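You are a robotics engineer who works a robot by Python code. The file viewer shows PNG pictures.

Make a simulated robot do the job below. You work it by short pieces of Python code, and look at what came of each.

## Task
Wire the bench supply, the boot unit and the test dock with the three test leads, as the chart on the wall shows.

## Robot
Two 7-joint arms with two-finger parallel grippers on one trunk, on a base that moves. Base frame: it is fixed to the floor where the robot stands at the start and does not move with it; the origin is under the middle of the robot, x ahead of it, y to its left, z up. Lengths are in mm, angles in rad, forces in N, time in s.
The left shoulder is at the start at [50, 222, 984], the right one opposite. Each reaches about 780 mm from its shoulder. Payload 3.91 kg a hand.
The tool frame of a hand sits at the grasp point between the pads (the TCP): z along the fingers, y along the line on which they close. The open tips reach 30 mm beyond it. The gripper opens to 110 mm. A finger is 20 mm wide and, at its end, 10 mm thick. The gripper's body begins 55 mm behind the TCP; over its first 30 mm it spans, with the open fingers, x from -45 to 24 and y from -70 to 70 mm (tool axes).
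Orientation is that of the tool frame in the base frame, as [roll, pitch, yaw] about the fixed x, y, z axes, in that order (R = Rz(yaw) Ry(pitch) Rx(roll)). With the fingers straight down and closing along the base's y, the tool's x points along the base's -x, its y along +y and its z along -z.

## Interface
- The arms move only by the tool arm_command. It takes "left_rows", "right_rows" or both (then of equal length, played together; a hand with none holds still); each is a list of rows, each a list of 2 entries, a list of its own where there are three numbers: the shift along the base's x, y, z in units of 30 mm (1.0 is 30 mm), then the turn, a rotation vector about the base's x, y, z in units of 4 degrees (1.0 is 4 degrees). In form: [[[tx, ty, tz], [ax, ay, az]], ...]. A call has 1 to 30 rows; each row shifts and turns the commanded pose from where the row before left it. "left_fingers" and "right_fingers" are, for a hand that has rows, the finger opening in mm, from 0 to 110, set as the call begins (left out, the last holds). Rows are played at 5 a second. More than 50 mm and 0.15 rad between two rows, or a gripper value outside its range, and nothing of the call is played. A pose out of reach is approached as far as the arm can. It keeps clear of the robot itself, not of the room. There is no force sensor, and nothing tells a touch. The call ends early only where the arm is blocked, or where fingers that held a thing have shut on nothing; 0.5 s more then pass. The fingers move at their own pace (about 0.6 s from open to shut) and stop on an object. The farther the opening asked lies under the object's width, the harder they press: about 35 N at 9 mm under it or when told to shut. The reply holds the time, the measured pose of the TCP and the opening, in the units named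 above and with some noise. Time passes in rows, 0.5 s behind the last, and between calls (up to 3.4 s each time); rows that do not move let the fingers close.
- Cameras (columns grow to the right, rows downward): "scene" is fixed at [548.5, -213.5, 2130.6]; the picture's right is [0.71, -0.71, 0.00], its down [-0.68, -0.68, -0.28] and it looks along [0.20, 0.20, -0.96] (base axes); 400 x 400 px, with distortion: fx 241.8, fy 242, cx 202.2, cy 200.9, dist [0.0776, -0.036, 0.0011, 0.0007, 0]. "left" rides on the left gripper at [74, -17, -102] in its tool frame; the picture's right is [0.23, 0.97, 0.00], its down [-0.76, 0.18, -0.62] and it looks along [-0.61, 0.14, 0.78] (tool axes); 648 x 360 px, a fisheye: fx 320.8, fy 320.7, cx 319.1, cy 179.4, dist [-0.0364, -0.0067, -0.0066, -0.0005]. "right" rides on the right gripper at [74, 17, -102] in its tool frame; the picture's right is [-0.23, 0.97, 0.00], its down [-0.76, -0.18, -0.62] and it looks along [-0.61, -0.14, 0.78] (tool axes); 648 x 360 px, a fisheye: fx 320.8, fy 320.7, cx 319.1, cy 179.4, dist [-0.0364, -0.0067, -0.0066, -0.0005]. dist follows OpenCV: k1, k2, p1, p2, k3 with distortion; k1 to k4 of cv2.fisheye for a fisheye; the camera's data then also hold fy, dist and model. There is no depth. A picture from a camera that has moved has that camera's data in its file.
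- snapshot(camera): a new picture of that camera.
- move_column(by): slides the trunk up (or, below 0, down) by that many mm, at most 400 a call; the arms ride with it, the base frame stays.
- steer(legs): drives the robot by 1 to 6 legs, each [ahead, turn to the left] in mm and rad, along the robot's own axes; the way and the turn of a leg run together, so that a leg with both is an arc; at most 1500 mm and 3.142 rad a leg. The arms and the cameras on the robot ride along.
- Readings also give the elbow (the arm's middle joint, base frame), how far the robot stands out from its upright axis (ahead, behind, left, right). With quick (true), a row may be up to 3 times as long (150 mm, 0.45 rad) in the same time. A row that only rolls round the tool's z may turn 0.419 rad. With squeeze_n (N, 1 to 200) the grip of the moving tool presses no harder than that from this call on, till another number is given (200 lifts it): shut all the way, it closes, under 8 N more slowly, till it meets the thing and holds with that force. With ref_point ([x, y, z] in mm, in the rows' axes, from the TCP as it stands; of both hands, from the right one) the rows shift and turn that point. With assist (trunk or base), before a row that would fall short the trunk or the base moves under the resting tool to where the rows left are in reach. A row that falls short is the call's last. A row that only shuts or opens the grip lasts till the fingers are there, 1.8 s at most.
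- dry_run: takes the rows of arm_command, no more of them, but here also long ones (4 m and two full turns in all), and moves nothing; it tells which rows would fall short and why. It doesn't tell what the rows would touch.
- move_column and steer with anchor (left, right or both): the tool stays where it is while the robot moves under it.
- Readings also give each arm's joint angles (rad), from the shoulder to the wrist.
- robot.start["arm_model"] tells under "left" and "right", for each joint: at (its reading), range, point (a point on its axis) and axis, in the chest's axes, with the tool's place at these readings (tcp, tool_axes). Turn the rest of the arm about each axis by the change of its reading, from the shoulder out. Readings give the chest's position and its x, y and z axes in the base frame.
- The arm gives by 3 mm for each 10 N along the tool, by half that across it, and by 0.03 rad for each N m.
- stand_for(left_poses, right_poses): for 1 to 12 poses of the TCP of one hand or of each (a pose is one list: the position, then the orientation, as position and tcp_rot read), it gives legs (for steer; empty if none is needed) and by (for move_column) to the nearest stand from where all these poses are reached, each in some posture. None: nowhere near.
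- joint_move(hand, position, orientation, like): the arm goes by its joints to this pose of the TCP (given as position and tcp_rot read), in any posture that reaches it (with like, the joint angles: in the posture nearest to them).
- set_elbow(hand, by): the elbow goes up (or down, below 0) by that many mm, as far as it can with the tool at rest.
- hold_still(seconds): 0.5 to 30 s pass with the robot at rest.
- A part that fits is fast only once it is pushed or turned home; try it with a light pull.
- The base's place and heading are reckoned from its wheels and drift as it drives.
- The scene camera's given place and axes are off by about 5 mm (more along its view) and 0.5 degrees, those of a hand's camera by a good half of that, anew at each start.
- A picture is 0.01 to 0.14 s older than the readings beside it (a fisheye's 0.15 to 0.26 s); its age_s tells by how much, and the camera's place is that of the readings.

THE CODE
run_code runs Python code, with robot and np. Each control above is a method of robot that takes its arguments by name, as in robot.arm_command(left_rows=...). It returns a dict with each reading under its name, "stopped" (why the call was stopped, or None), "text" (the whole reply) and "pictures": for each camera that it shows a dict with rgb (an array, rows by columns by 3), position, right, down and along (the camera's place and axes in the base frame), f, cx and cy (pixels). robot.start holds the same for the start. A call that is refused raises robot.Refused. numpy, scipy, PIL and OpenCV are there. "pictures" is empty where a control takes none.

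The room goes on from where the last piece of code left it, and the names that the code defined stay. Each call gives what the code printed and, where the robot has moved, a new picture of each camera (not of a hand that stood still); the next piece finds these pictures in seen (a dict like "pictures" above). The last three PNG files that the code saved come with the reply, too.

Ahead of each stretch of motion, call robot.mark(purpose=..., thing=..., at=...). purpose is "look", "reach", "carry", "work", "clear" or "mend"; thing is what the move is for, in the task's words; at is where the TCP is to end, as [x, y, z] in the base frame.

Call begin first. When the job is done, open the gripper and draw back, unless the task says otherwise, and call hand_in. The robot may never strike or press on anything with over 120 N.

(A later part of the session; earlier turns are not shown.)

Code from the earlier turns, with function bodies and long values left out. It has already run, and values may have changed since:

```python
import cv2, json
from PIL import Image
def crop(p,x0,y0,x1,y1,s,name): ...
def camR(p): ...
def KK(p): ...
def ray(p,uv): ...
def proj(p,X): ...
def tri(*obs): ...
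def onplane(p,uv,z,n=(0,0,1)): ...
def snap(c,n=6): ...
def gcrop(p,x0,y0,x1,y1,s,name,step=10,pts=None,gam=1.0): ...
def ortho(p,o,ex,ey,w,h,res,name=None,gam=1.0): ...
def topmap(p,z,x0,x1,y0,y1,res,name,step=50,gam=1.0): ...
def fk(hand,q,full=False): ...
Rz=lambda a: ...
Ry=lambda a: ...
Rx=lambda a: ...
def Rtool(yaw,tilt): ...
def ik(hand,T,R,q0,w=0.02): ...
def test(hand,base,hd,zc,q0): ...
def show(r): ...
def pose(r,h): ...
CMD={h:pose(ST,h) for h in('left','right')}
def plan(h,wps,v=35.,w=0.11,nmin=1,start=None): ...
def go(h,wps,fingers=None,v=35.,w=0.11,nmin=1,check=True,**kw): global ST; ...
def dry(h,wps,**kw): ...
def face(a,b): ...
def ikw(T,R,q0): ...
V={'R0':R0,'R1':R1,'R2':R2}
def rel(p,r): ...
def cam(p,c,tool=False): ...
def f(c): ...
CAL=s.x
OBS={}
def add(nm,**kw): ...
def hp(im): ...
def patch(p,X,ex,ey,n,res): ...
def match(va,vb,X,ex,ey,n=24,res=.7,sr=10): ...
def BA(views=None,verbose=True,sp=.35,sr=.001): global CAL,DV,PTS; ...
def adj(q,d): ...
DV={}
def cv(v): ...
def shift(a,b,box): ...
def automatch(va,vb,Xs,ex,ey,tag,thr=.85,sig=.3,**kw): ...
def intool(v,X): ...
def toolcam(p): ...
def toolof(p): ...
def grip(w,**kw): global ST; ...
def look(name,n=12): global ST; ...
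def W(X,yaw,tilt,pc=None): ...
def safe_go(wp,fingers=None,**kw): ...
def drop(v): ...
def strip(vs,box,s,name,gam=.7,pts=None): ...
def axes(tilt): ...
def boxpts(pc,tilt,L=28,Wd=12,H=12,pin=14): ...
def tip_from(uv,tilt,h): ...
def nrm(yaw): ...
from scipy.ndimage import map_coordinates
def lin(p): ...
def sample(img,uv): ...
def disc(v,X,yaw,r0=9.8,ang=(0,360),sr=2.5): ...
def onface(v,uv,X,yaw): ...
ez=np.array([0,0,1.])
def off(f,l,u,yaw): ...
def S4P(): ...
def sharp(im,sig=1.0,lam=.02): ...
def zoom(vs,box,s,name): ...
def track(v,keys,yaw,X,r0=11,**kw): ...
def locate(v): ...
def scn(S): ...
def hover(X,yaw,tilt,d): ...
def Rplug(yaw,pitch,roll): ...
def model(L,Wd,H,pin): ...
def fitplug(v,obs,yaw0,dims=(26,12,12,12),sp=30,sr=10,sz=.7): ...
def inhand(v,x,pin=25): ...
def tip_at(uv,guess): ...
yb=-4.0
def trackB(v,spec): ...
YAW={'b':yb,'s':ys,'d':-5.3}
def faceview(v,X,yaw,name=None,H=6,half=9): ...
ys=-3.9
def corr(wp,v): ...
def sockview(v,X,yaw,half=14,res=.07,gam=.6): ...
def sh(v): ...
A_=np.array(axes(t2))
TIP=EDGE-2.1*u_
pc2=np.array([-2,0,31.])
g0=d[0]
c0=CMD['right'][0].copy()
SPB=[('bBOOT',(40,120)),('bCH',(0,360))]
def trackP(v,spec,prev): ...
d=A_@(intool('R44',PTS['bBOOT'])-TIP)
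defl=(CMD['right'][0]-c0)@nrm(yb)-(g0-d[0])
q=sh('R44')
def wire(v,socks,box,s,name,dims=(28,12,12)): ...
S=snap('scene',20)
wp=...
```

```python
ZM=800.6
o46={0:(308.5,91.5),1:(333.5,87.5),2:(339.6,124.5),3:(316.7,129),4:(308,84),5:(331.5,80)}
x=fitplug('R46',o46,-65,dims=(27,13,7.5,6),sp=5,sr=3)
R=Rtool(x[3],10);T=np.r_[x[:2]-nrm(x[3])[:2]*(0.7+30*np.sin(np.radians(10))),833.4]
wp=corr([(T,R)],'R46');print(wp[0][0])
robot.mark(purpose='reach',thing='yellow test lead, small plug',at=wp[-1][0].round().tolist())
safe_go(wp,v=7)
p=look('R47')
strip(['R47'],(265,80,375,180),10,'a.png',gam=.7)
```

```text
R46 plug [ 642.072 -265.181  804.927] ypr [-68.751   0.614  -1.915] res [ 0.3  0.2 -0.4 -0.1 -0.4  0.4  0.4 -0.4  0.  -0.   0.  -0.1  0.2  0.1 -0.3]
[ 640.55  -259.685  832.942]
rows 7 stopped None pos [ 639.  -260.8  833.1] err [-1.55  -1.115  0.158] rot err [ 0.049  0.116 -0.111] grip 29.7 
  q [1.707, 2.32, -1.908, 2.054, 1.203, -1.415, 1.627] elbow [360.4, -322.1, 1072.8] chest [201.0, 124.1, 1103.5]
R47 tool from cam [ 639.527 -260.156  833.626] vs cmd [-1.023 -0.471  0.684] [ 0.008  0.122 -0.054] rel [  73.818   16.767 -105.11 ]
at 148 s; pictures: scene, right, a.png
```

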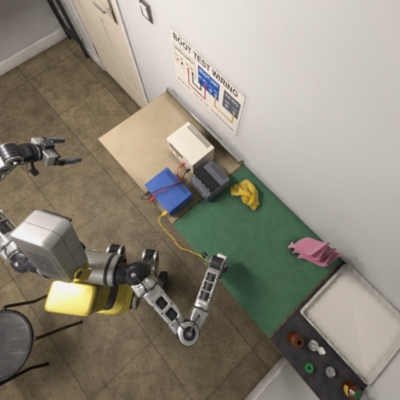

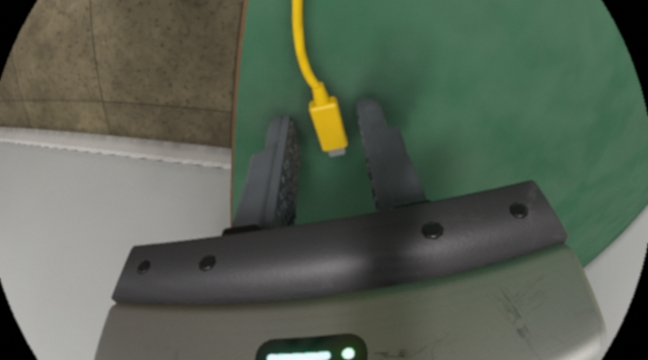

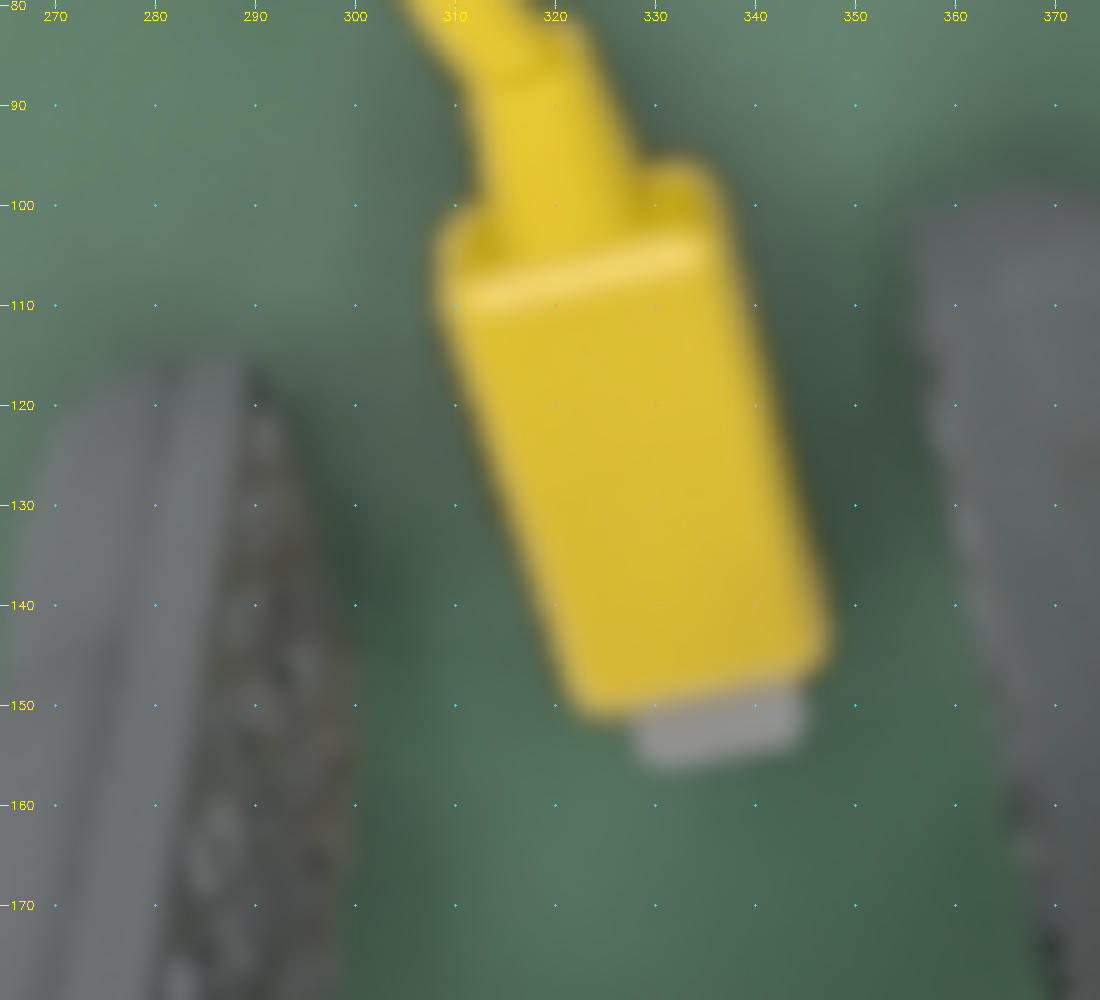

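```python
o47={0:(308.3,110),1:(337.7,104),2:(348.7,145.8),3:(321.8,152.5),4:(307.3,101),5:(335.8,94.4)}
for i in range(6): add('yc%d'%i,R46=o46[i],R47=o47[i])
add('ycs1',R46=(322.5,133.7),R47=(328.5,157.4));add('ycs2',R46=(336.6,131.4),R47=(345.4,153.9))
automatch('R46','R47',[(x_,y_,800.6) for x_ in range(700,830,30) for y_ in (-270,-240,-210,-180)],(1,0,0),(0,1,0),'mat',res=.9,thr=.75)
for k in OBS:
    if k.startswith('yc') or k.startswith('_matR46'):
        X,e=tri(*[(cv(v),o[:2]) for v,o in OBS[k].items()]);print(k,X,e,np.array(axes(10))@(intool('R47',X)-[10,0,30]))
x=fitplug('R47',o47,-68,dims=(27,13,7.5,6),sp=5,sr=3,sz=5);inhand('R47',x,19.5)
```

```text
R46 R47 matches 9
yc0 [ 631.979 -259.549  801.473] [0.698 0.832] [ 1.373 -6.756 -0.888]
yc1 [ 645.446 -255.654  799.603] [0.639 0.763] [ 2.612  7.211 -2.73 ]
yc2 [ 659.864 -292.699  786.462] [0.304 0.349] [ 42.375   7.286 -15.835]
yc3 [ 643.461 -291.314  795.713] [0.47  0.544] [35.145 -7.525 -6.62 ]
yc4 [ 631.038 -255.794  799.591] [0.729 0.87 ] [-2.467 -6.272 -2.773]
yc5 [ 646.05  -258.63   786.737] [0.702 0.829] [  5.616   6.724 -15.595]
ycs1 [ 647.612 -293.629  796.822] [0.613 0.708] [38.803 -4.494 -5.502]
ycs2 [ 658.214 -295.871  790.242] [0.367 0.422] [ 44.733   4.594 -12.059]
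_matR46_1 [ 697.187 -236.911  805.275] [0.925 1.105] [ 3.839 62.218  3.049]
_matR46_4 [ 739.349 -278.308  789.113] [0.206 0.234] [ 57.694  86.592 -13.018]
_matR46_5 [ 730.753 -239.968  799.551] [0.808 0.947] [18.83  92.419 -2.603]
_matR46_8 [ 764.785 -272.777  795.901] [0.801 0.909] [ 61.728 112.294  -6.177]
_matR46_9 [ 759.184 -239.072  801.25 ] [0.739 0.855] [ 28.272 119.247  -0.844]
_matR46_10 [ 756.    -208.298  804.238] [0.757 0.886] [ -1.573 127.4     2.133]
_matR46_13 [ 787.53  -238.451  802.472] [0.65  0.742] [ 37.941 145.898   0.438]
_matR46_14 [ 785.447 -208.36   804.085] [0.669 0.77 ] [  9.131 154.832   2.043]
_matR46_17 [ 816.881 -238.365  802.629] [0.603 0.679] [ 48.473 173.293   0.658]
R47 plug [ 641.804 -263.162  805.788] ypr [-68.281   2.33   -1.977] res [ 0.1  0.6 -0.1 -0.2 -0.5  0.7  0.5 -0.3  0.2 -0.4 -0.2 -0.4  0.1  0.2 -0.3]
pc [ 1.238  1.09  28.044] rel tilt 12.27824302066423 tip [-17.815   1.269  32.191]
at 148 s; pictures: none, as the robot has not moved
```

```python
for k in [k for k in OBS if k.startswith('yc') or k.startswith('_matR46')]: del OBS[k]
go('right',[off(-1.7,.6,-.3,-68.5)])
grip(0)
p=look('R48')
zoom(['R47','R48'],(298,88,358,168),6,'a.png')
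```

```text
rows 1 stopped None pos [ 639.3 -259.6  834.2] err [-1.185 -1.717  1.558] rot err [ 0.029  0.168 -0.178] grip 29.7 
  q [1.707, 2.318, -1.908, 2.058, 1.201, -1.415, 1.634] elbow [360.2, -321.0, 1071.5] chest [200.9, 124.1, 1103.5]
grip 11.6 None [639.3, -259.6, 834.3]
R48 tool from cam [ 639.782 -258.708  833.356] vs cmd [-0.704 -0.825  0.714] [ 0.041  0.187 -0.088] rel [  74.159   16.766 -101.626]
at 150 s; pictures: scene, right, a.png
```

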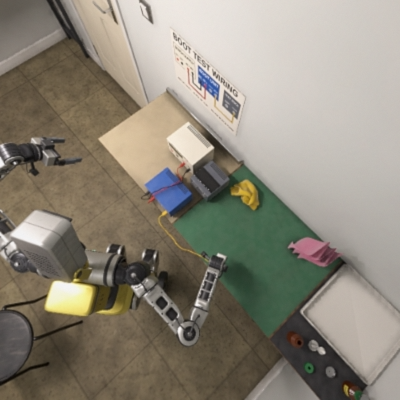

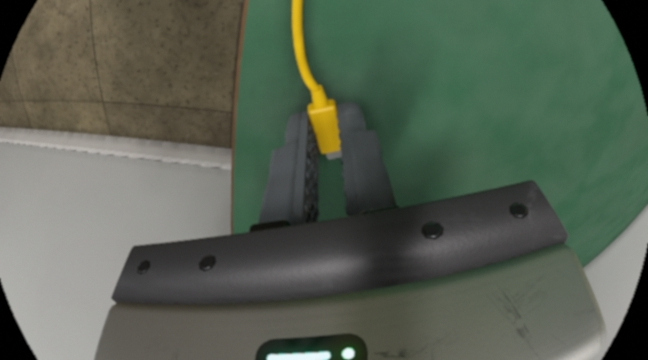

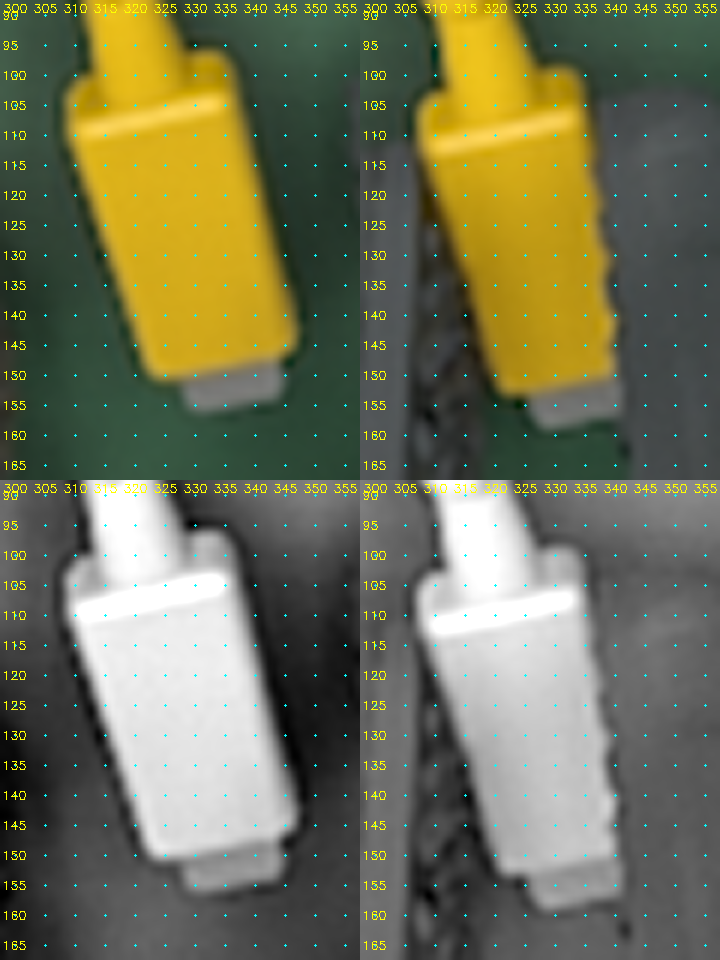

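```python
t2=10;a_,l_,u_=axes(t2);A_=np.array(axes(t2));EDGE=tip_from((334.4,158.2),t2,1.8);TIP=EDGE-1.2*u_;print(TIP);yd=-5.4
wp=[W((650,-248,840),-66,t2,pc2),W((745,-130,880),-42,t2,pc2),W((798,28,872),yd,t2,pc2)]
robot.mark(purpose='carry',thing='yellow test lead to test dock POWER',at=wp[-1][0].round().tolist())
safe_go(wp,v=22)
p=look('R49')
gcrop(cv('R49'),330,80,560,200,6,'a.png',gam=.7,pts=[PTS['dpow'],PTS['ddat'],PTS['dockc']]);zoom(['R48','R49'],(298,88,358,168),6,'b.png')
```

```text
[-22.246  -0.797  35.077]
rows 19 stopped None pos [789.4  26.5 903.3] err [-1.28  -2.192  1.118] rot err [ 0.036  0.027 -0.128] grip 11.6 
  q [1.628, 1.377, -1.682, 1.833, 1.405, -1.449, 1.196] elbow [604.2, -215.0, 1106.0] chest [200.9, 124.0, 1103.5]
R49 tool from cam [789.819  28.023 902.483] vs cmd [-0.861 -0.669  0.301] [-0.041  0.027 -0.126] rel [  73.815   19.371 -101.297]
at 154 s; pictures: scene, right, a.png, b.png
```

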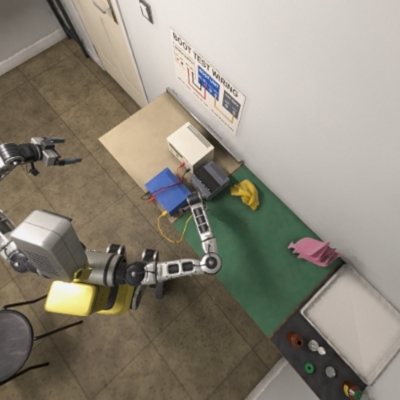

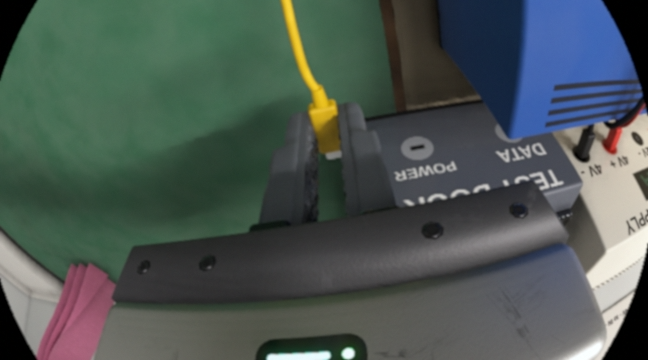

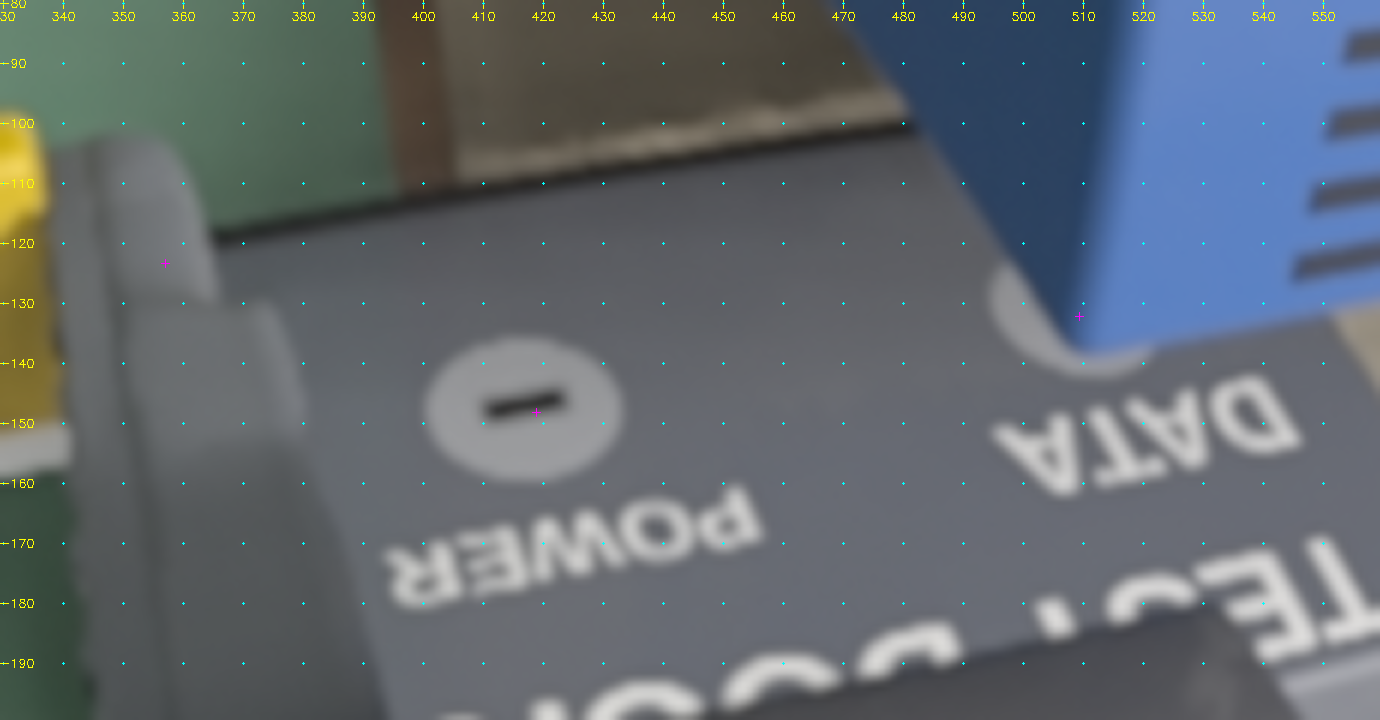

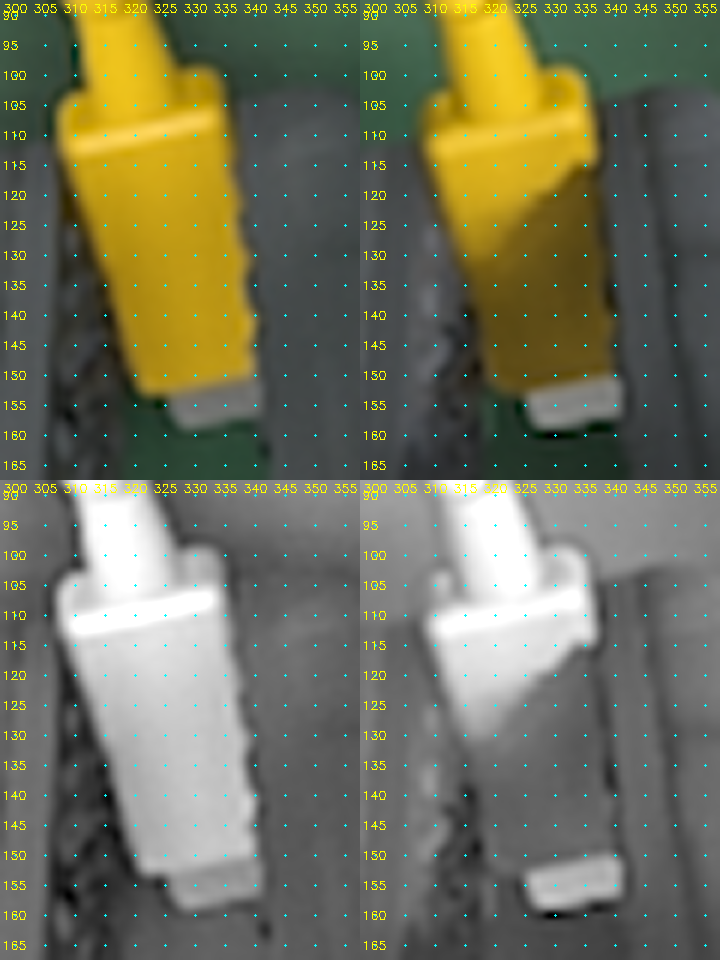

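```python
X=onface('R49',(417,147.5),PTS['dpow'],yd);add('dpow',R49=(*disc('R49',X,yd,r0=11),.2))
add('dpow',R6=(*disc('R6',PTS['dpow'],yd,r0=11),.2))
for v,uv in(('R36',(139.5,232)),):
    add('dpow',**{v:(*disc(v,onface(v,uv,PTS['dpow'],yd),yd,r0=11,ang=(150,400)),.3)})
X,e=tri(*[(cv(v),o[:2]) for v,o in OBS['dpow'].items()]);print(X,e,onplane(cv('R49'),OBS['dpow']['R49'][:2],842.1))
def edgeline(v,us,v0,v1,z,dark=True):
    g=lin(V[v]).mean(2);pts=[]
    for u,vv in zip(us,np.linspace(v0,v1,len(us))):
        ys_=np.arange(vv-3,vv+3,.05);pr=map_coordinates(g,[ys_,0*ys_+u],order=3);pts.append(onplane(cv(v),(u,ys_[pr.argmin()]),z))
    pts=np.array(pts);c=np.polyfit(pts[:,1],pts[:,0],1);print(v,'yaw',-np.degrees(np.arctan(c[0])),'x at y=74',np.polyval(c,74),np.std(pts[:,0]-np.polyval(c,pts[:,1])))
edgeline('R49',np.arange(410,478,3),110.5,101.3,803);edgeline('R49',np.arange(368,478,3),118.5,101,803);edgeline('R1',np.arange(268,316,2),104,125.5,803)
Image.fromarray(sockview('R49',onplane(cv('R49'),OBS['dpow']['R49'][:2],842.1),yd)).save('a.png')
print('rear',tip_from((322.6,109.2),10,4.2),'front',tip_from((332.8,151.6),10,4.0),'A rear',tip_from((321.9,110.6),12,6))
```

```text
R49 disc r 10.97 mad 0.04 [416.851 147.418]
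R6 disc r 10.89 mad 0.08 [130.902  95.748]
R36 disc r 10.99 mad 0.04 [139.493 232.939]
[856.104  74.123 842.885] [0.269 0.849 1.733 1.646] [856.661  73.05  842.1  ]
R49 yaw -5.443528551518375 x at y=74 856.904777068998 0.10575690722730595
R49 yaw -5.505148748687168 x at y=74 856.8481721190401 0.1284277562528526
R1 yaw -7.069770886925956 x at y=74 855.8377185025439 0.39665255950874473
rear [10.748  0.31  25.603] front [-15.962  -0.427  30.516] A rear [11.079  0.053 23.637]
at 154 s; pictures: a.png
```

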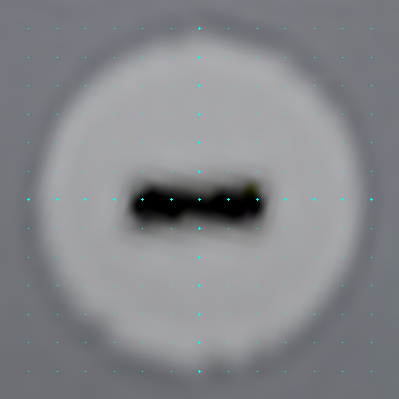

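```python
yd=-5.5;YAW['d']=yd;sk=onplane(cv('R49'),OBS['dpow']['R49'][:2],842.2);PTS['dpow']=sk
wp=corr([W(sk-nrm(yd)*16+[0,-3,3],-4.5,t2,TIP),W(sk-nrm(yd)*4,-4.5,t2,TIP)],'R49')
robot.mark(purpose='carry',thing='yellow test lead to test dock POWER',at=wp[-1][0].round().tolist())
safe_go(wp,v=10)
p=look('R50')
DF=[onface('R49',uv,sk,yd) for uv in[(402,174),(413,172),(426,170),(439,168),(449,166),(503,155),(518,152),(535,149)]]
def trackD(v,ang=(10,120)):
    import io,contextlib
    for i,X in enumerate(DF):
        k='_df%d'%i;PTS[k]=X;m=match('R49',v,X,nrm(yd-90),ez,n=16,res=.45,sr=16)
        if m and m[0]>.9: add(k,**{v:(*m[2],.25)});print(i,end=' ')
    locate(v)
    for it in range(2):
        with contextlib.redirect_stdout(io.StringIO()): uv=disc(v,PTS['dpow'],yd,r0=11,sr=2,ang=ang)
        add('dpow',**{v:(*uv,.5)});locate(v)
    d=A_@(intool(v,PTS['dpow'])-TIP);print('socket-tip',d,proj(cv(v),PTS['dpow']),'disc',np.round(uv,1));return d
zoom(['R49','R50'],(310,138,355,183),11,'b.png')
d=trackD('R50')
```

```text
rows 10 stopped None pos [825.4  75.7 873.9] err [-0.187 -1.378  1.32 ] rot err [-0.139  0.099 -0.143] grip 11.6 
  q [1.602, 1.168, -1.752, 1.609, 1.414, -1.351, 1.18] elbow [638.6, -160.7, 1105.8] chest [200.9, 124.1, 1103.9]
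R50 tool from cam [825.529  76.584 873.489] vs cmd [-0.058 -0.494  0.909] [-0.166  0.034 -0.027] rel [  71.997   17.73  -103.664]
5 6 7 R50 DV [ 0.052 -1.059  0.672] [ 0.002 -0.002 -0.004] res 0.4
R50 DV [-0.28  -1.158  0.906] [ 0.019  0.003 -0.024] res 0.8
R50 DV [-0.285 -1.16   0.911] [ 0.018  0.002 -0.024] res 0.8
socket-tip [ 3.432  0.992 -1.495] [337.063 158.745] disc [337.2 159.1]
at 157 s; pictures: scene, right, b.png
```

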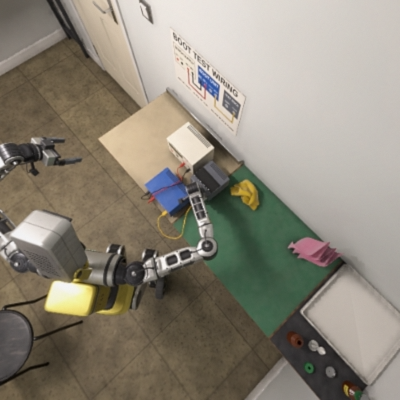

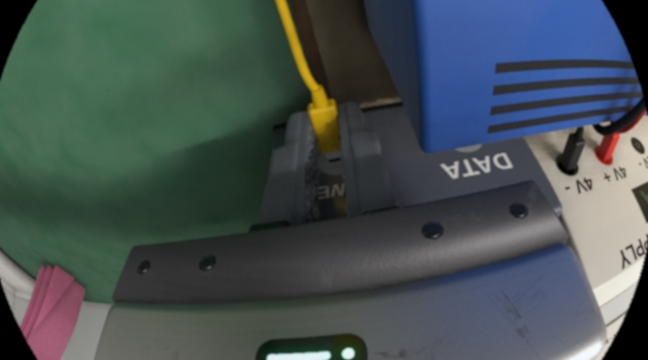

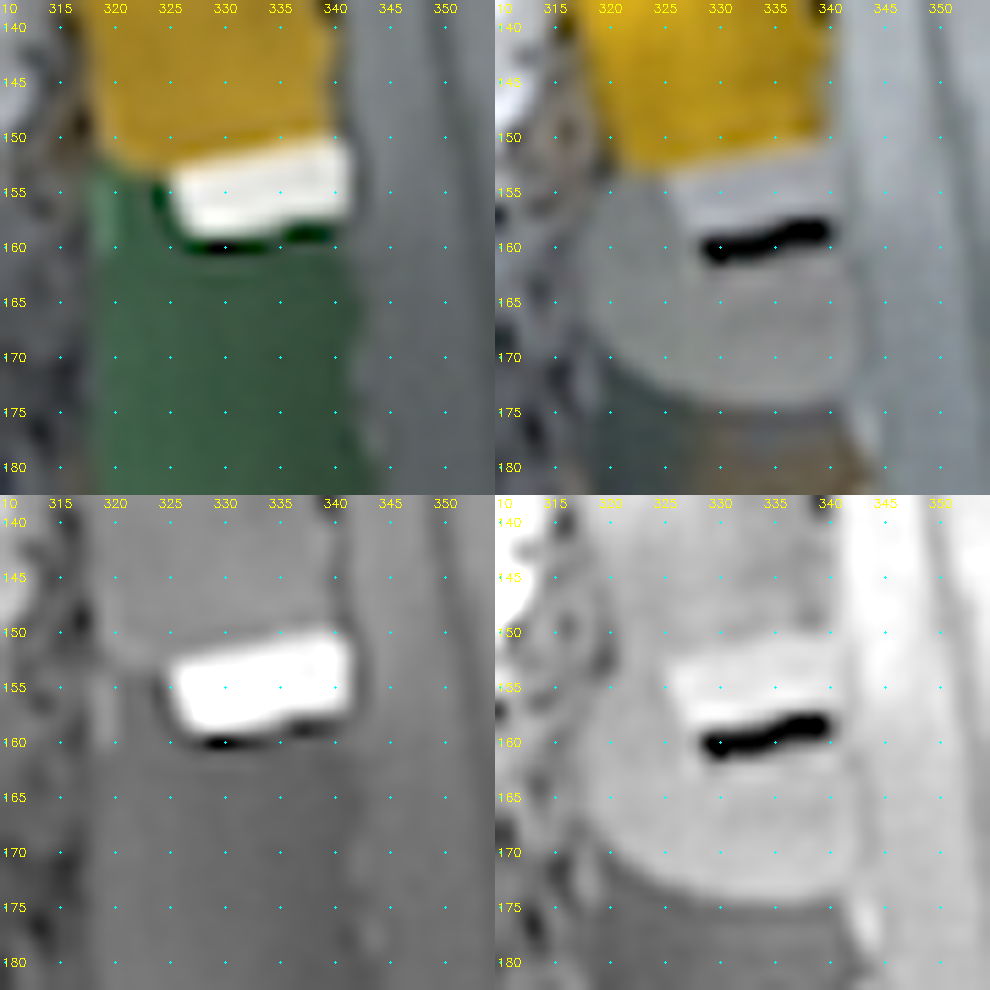

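```python
robot.mark(purpose='work',thing='yellow test lead into test dock POWER',at=off(d[0]+6,d[1],d[2],yd)[0].round().tolist())
g0=d[0];c0=CMD['right'][0].copy()
go('right',[off(2.6,.7,-1.5,yd)],v=1.2)
p=look('R51');d=trackD('R51',(20,120))
zoom(['R50','R51'],(310,138,355,183),11,'b.png')
```

```text
rows 3 stopped None pos [825.1  75.4 873.6] err [-3.142 -2.125  2.52 ] rot err [-0.139  0.099 -0.143] grip 11.6 
  q [1.599, 1.166, -1.752, 1.602, 1.414, -1.346, 1.176] elbow [640.7, -159.1, 1102.5] chest [200.9, 124.1, 1103.9]
R51 tool from cam [826.579  76.604 872.087] vs cmd [-1.664 -0.922  1.007] [-0.145  0.032 -0.112] rel [ 72.076  18.087 -99.922]
5 6 7 R51 DV [ 0.172 -1.057  0.654] [-0.003 -0.001 -0.   ] res 0.4
R51 DV [ 1.241 -0.632 -0.355] [ 0.094  0.012 -0.066] res 3.4
R51 DV [ 0.61  -0.875  0.224] [ 0.047  0.006 -0.036] res 1.8
socket-tip [1.532 0.528 0.61 ] [335.847 159.23 ] disc [335.7 160.1]
at 158 s; pictures: scene, b.png
```

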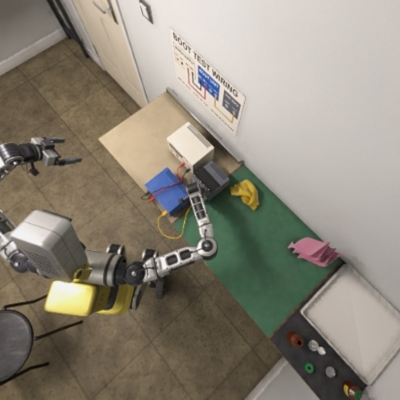

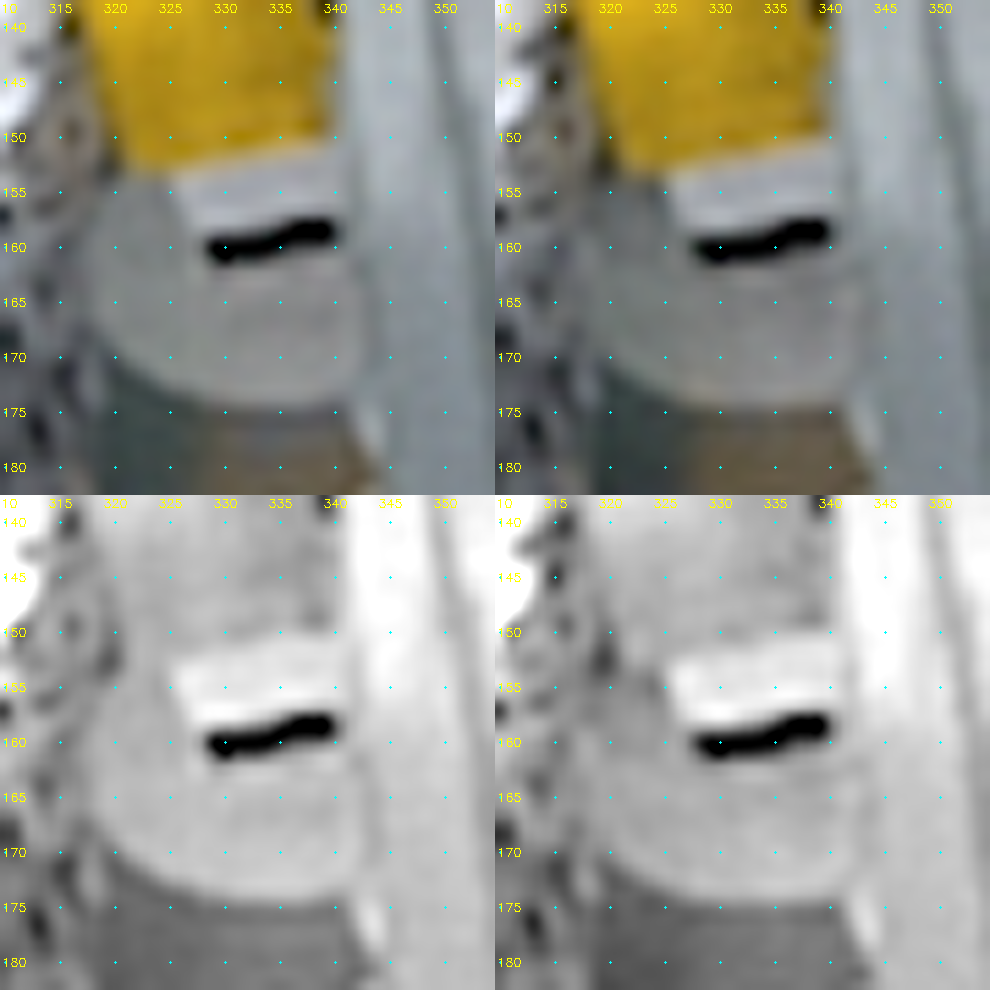

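```python
go('right',[off(1.4,.1,.35,yd)],nmin=2)
p=look('R52');d=trackD('R52',(40,110))
zoom(['R51','R52'],(310,138,355,183),11,'b.png')
```

```text
rows 2 stopped None pos [827.8  77.  870.6] err [-1.846 -0.491 -0.83 ] rot err [-0.134  0.156 -0.143] grip 11.6 
  q [1.595, 1.159, -1.751, 1.59, 1.417, -1.346, 1.171] elbow [638.1, -155.8, 1103.7] chest [201.1, 124.1, 1103.9]
R52 tool from cam [828.677  77.34  871.107] vs cmd [-0.969 -0.151 -0.323] [-0.151  0.186 -0.115] rel [  72.194   17.34  -103.326]
5 6 7 R52 DV [ 0.039 -1.18   0.607] [-0.002 -0.001 -0.001] res 0.4
R52 DV [ 0.108 -1.087  0.384] [ 0.098  0.016 -0.087] res 3.9
R52 DV [ 0.105 -1.087  0.385] [ 0.1    0.017 -0.088] res 4.0
socket-tip [ 0.109 -0.114  1.546] [334.272 158.846] disc [334.1 160.8]
at 160 s; pictures: scene, b.png
```

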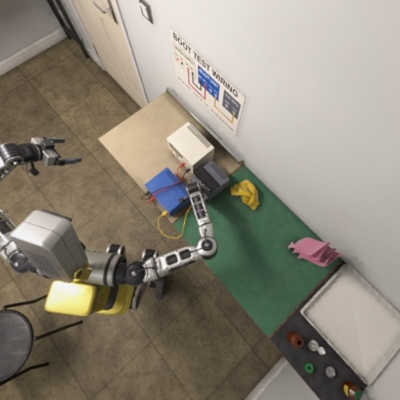

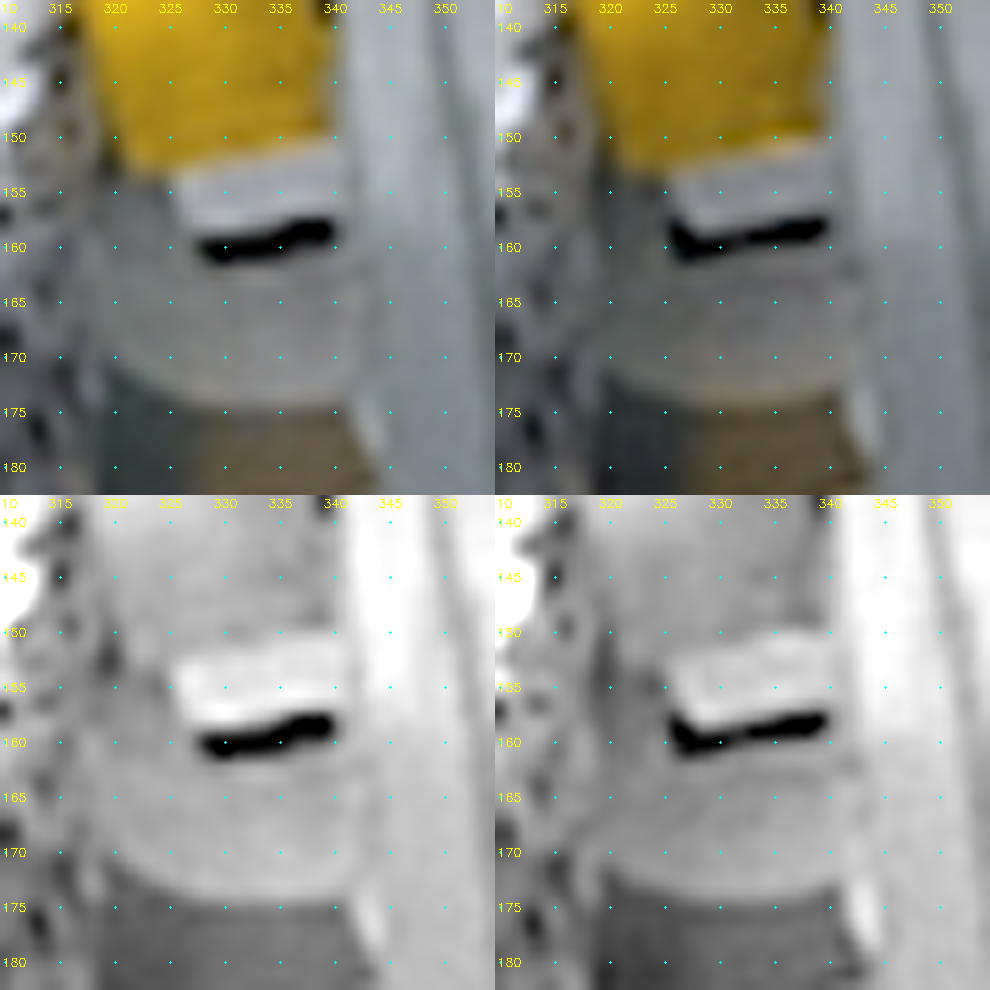

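```python
def trackD2(v,uv=None):
    for i,X in enumerate(DF):
        k='_df%d'%i;m=match('R49',v,X,nrm(yd-90),ez,n=16,res=.45,sr=20)
        if m and m[0]>.9: add(k,**{v:(*m[2],.25)})
    OBS['dpow'].pop(v,None)
    if uv is not None: add('dpow',**{v:(*uv,.4)})
    locate(v);d=A_@(intool(v,PTS['dpow'])-TIP);print('socket-tip',d,proj(cv(v),PTS['dpow']));return d
trackD2('R52')
go('right',[off(0,-.1,1.1,yd)],nmin=2)
p=look('R53');d=trackD2('R53')
zoom(['R52','R53'],(310,138,355,183),11,'b.png')
```

```text
R52 DV [ 0.041 -1.18   0.605] [-0.002 -0.001 -0.001] res 0.4
socket-tip [0.09  0.013 1.248] [334.462 158.377]
rows 2 stopped None pos [827.9  77.  870.7] err [-1.736 -0.391 -1.83 ] rot err [-0.134  0.156 -0.143] grip 11.6 
  q [1.595, 1.159, -1.751, 1.588, 1.417, -1.346, 1.171] elbow [638.1, -155.8, 1103.7] chest [201.1, 124.1, 1103.9]
R53 tool from cam [828.727  77.299 871.541] vs cmd [-0.909 -0.092 -0.989] [-0.147  0.195 -0.12 ] rel [  72.194   17.34  -103.326]
R53 DV [ 0.    -1.148  0.215] [-0.002 -0.    -0.001] res 0.4
socket-tip [0.087 0.022 1.21 ] [334.474 158.32 ]
at 161 s; pictures: scene, b.png
```

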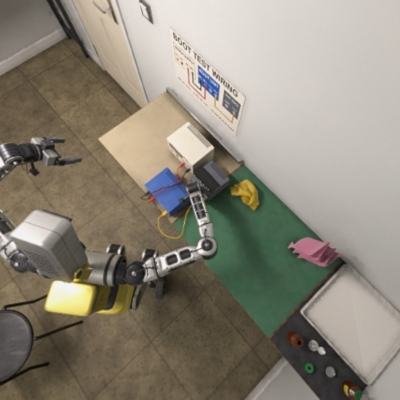

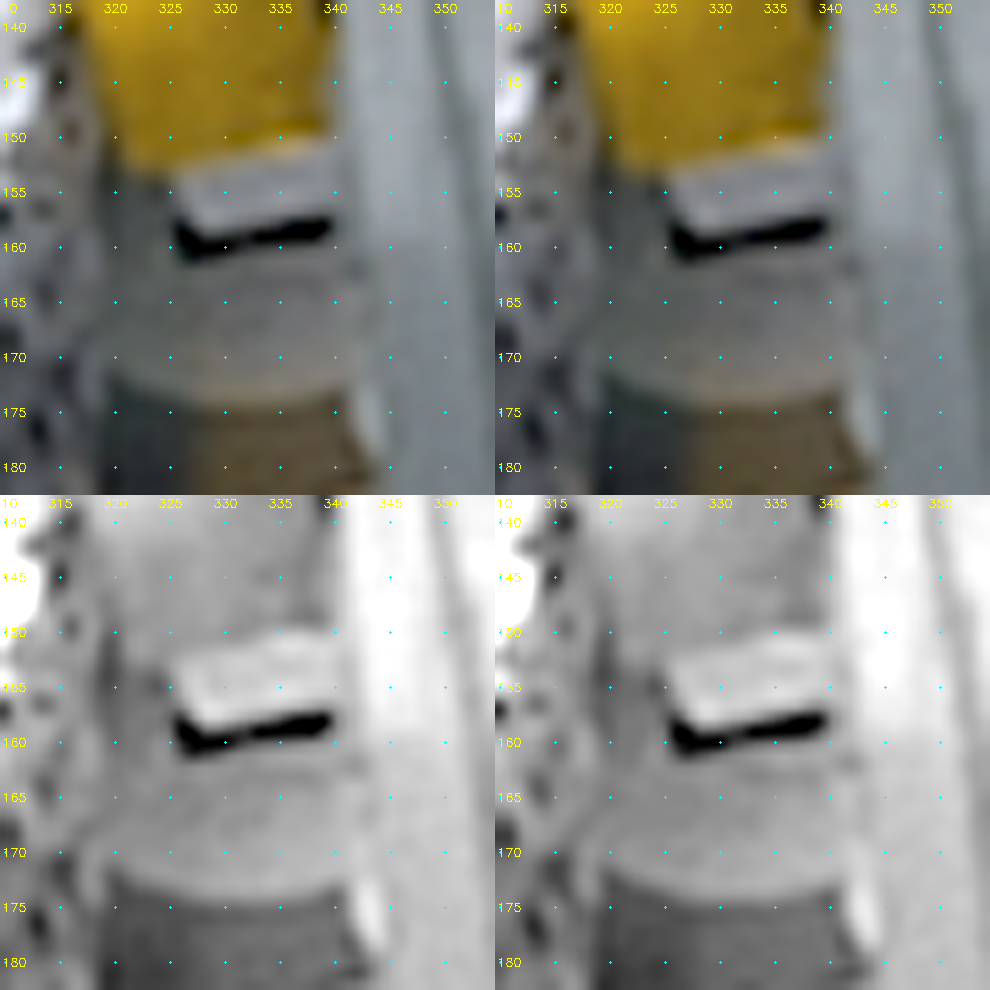

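```python
go('right',[off(0,0,.8,yd)],nmin=1)
p=look('R54');d=trackD2('R54')
zoom(['R53','R54'],(310,138,355,183),11,'b.png')
```

```text
rows 1 stopped None pos [827.9  77.  870.8] err [-1.736 -0.391 -2.53 ] rot err [-0.134  0.156 -0.143] grip 11.6 
  q [1.595, 1.159, -1.751, 1.588, 1.419, -1.346, 1.169] elbow [638.1, -155.8, 1103.7] chest [201.2, 124.1, 1103.9]
R54 tool from cam [828.72   77.298 871.93 ] vs cmd [-0.916 -0.093 -1.4  ] [-0.119  0.384 -0.078] rel [  72.553   17.338 -103.14 ]
R54 DV [ 0.065 -1.203  0.067] [-0.002 -0.    -0.001] res 0.4
socket-tip [0.123 0.048 1.063] [334.516 158.161]
at 161 s; pictures: scene, b.png
```

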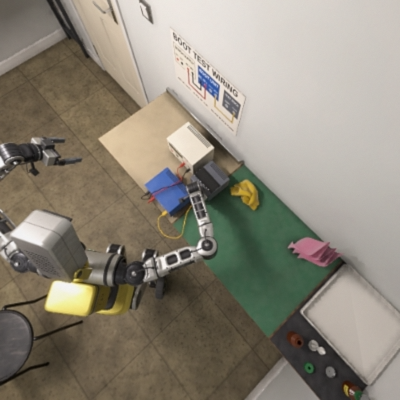

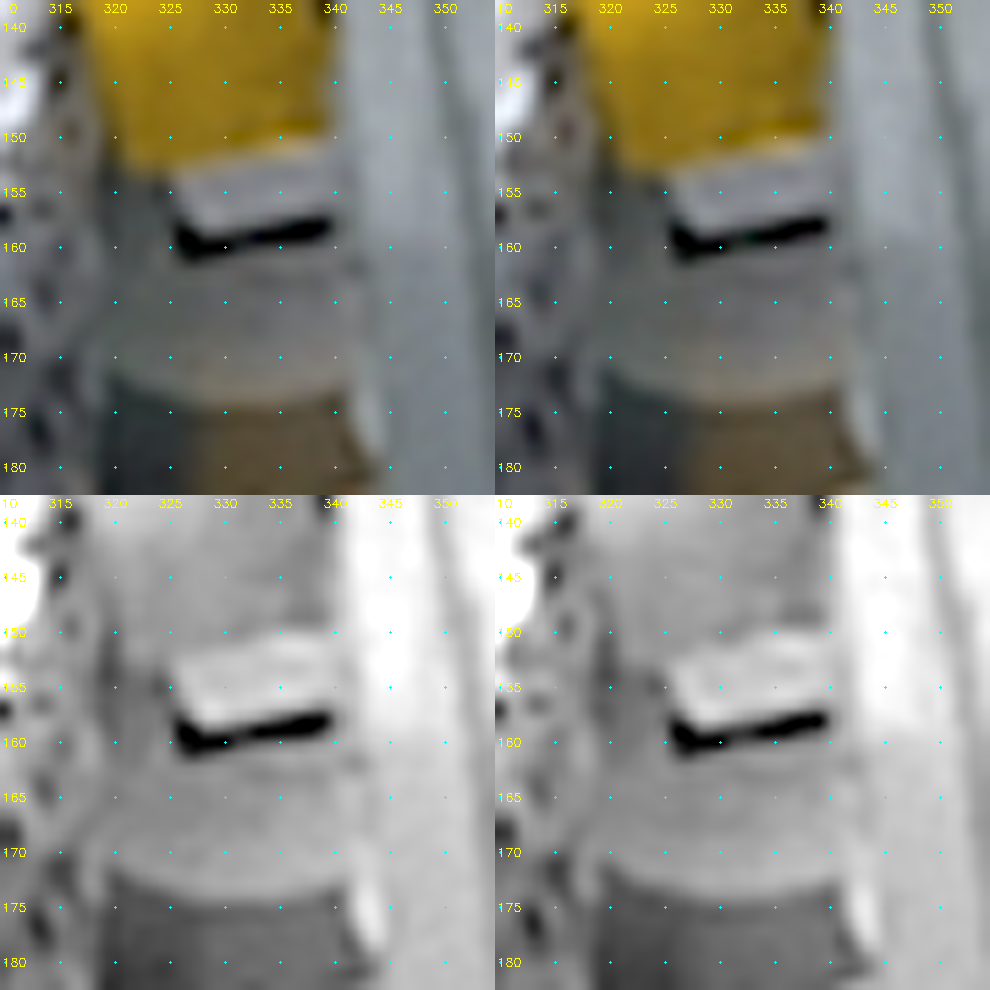

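```python
go('right',[off(-1.3,0,-.5,yd)],nmin=1)
p=look('R55');d=trackD2('R55')
zoom(['R54','R55'],(310,138,355,183),11,'b.png')
```

```text
rows 1 stopped None pos [828.6  76.9 873.3] err [ 0.258 -0.616  0.47 ] rot err [-0.087  0.038 -0.191] grip 11.6 
  q [1.599, 1.162, -1.749, 1.6, 1.414, -1.349, 1.178] elbow [639.8, -161.1, 1105.6] chest [200.9, 124.1, 1104.0]
R55 tool from cam [828.207  77.18  873.025] vs cmd [-0.135 -0.336  0.195] [-0.099 -0.007 -0.086] rel [  73.668   16.717 -103.544]
R55 DV [-0.928 -0.242  0.274] [-0.004  0.001  0.005] res 0.3
socket-tip [ 1.491 -0.699 -0.428] [333.427 158.225]
at 163 s; pictures: scene, b.png
```

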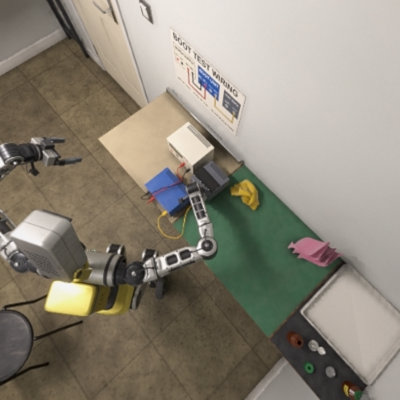

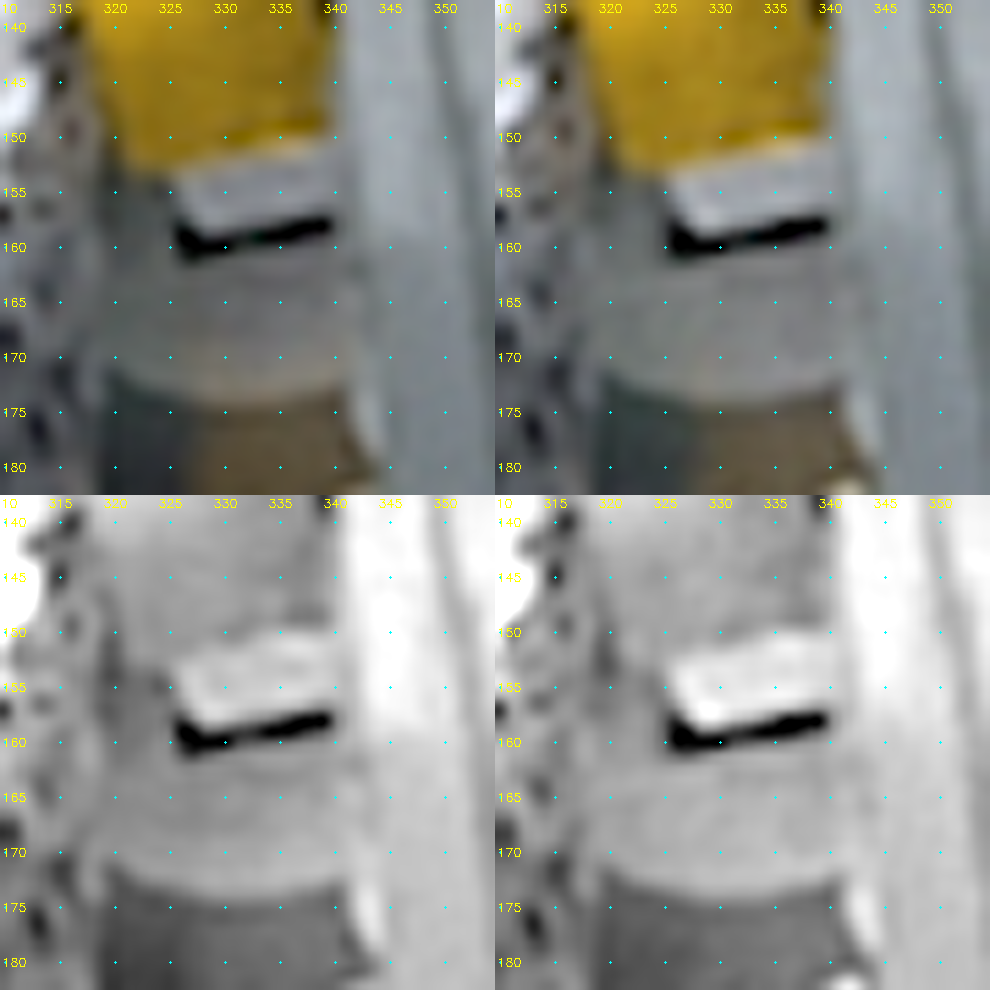

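```python
print(shift(V['R54'],V['R55'],(320,165,341,205)))
go('right',[off(2.8,0,-.15,yd)],v=1.0)
p=look('R56');d=trackD2('R56');print(shift(V['R54'],V['R56'],(320,165,341,205)))
zoom(['R55','R56'],(310,138,355,183),11,'b.png')
```

```text
[-0.693 -0.517]
rows 3 stopped None pos [829.9  76.8 873.5] err [-1.229 -0.447  0.82 ] rot err [-0.083  0.095 -0.191] grip 11.6 
  q [1.595, 1.159, -1.747, 1.587, 1.415, -1.347, 1.169] elbow [637.1, -159.3, 1102.8] chest [200.9, 124.1, 1103.9]
R56 tool from cam [830.242  77.273 873.29 ] vs cmd [-0.887  0.026  0.61 ] [-0.126  0.056 -0.091] rel [  73.68    17.514 -103.852]
R56 DV [-0.493 -1.038 -0.27 ] [-0.004  0.001  0.001] res 0.3
socket-tip [-0.992 -0.171 -0.119] [333.545 155.2  ]
[-0.761 -3.283]
at 164 s; pictures: scene, b.png
```

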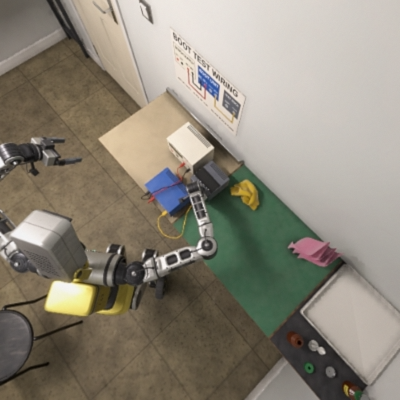

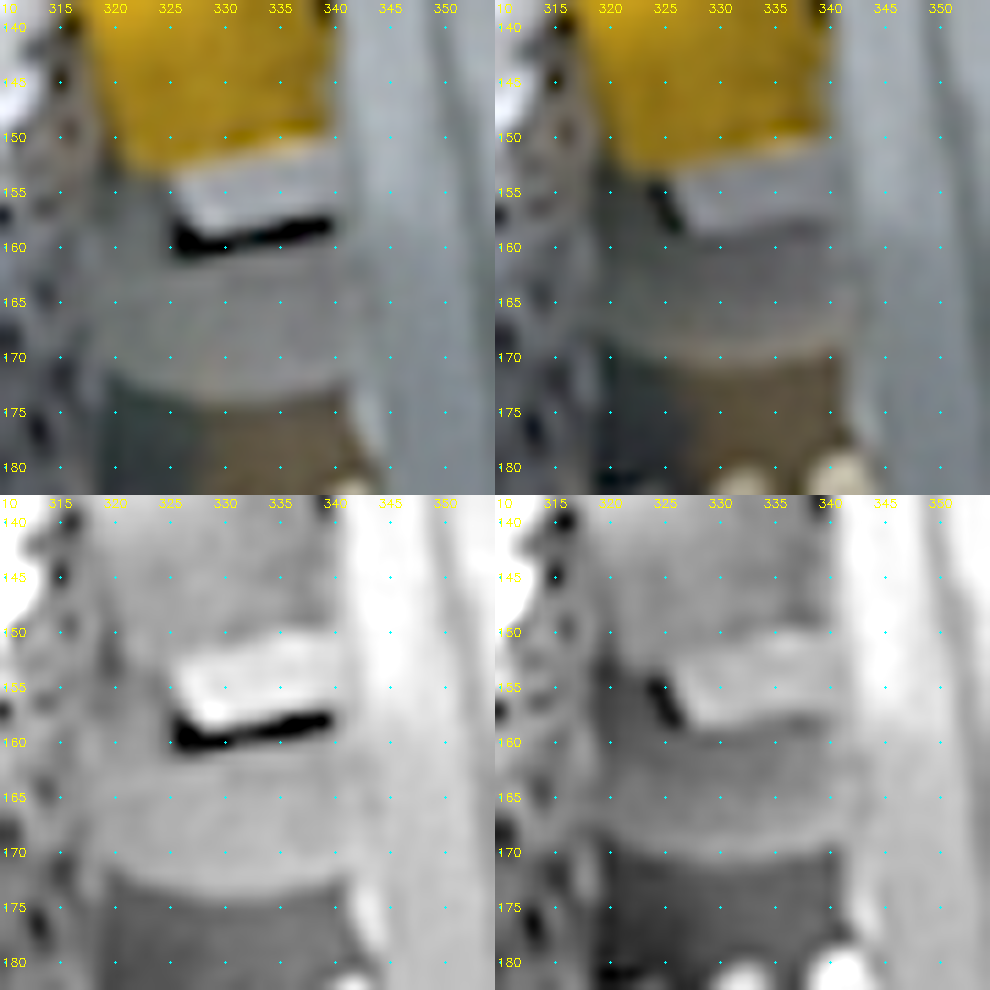

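```python
go('right',[off(3,-.2,-.4,yd)],v=1.0)
p=look('R57');d=trackD2('R57');print('defl',(CMD['right'][0]-c0)@nrm(yd)-(g0-d[0]))
zoom(['R56','R57'],(310,138,355,183),11,'b.png');zoom(['R50','R57'],(298,88,358,168),6,'a.png')
```

```text
rows 6 stopped None pos [830.5  77.3 873.5] err [-3.596  0.539  1.22 ] rot err [-0.168  0.446 -0.038] grip 11.6 
  q [1.595, 1.152, -1.745, 1.573, 1.426, -1.353, 1.157] elbow [641.1, -156.7, 1105.5] chest [199.7, 124.0, 1104.1]
R57 tool from cam [831.976  77.272 872.816] vs cmd [-2.12   0.511  0.536] [-0.165  0.479  0.006] rel [  73.178   17.088 -102.248]
R57 DV [-1.087 -0.888  0.549] [-0.004  0.001  0.004] res 0.4
socket-tip [-1.894 -0.42  -0.278] [332.729 153.879]
defl 3.173572015241513
at 166 s; pictures: scene, b.png, a.png
```

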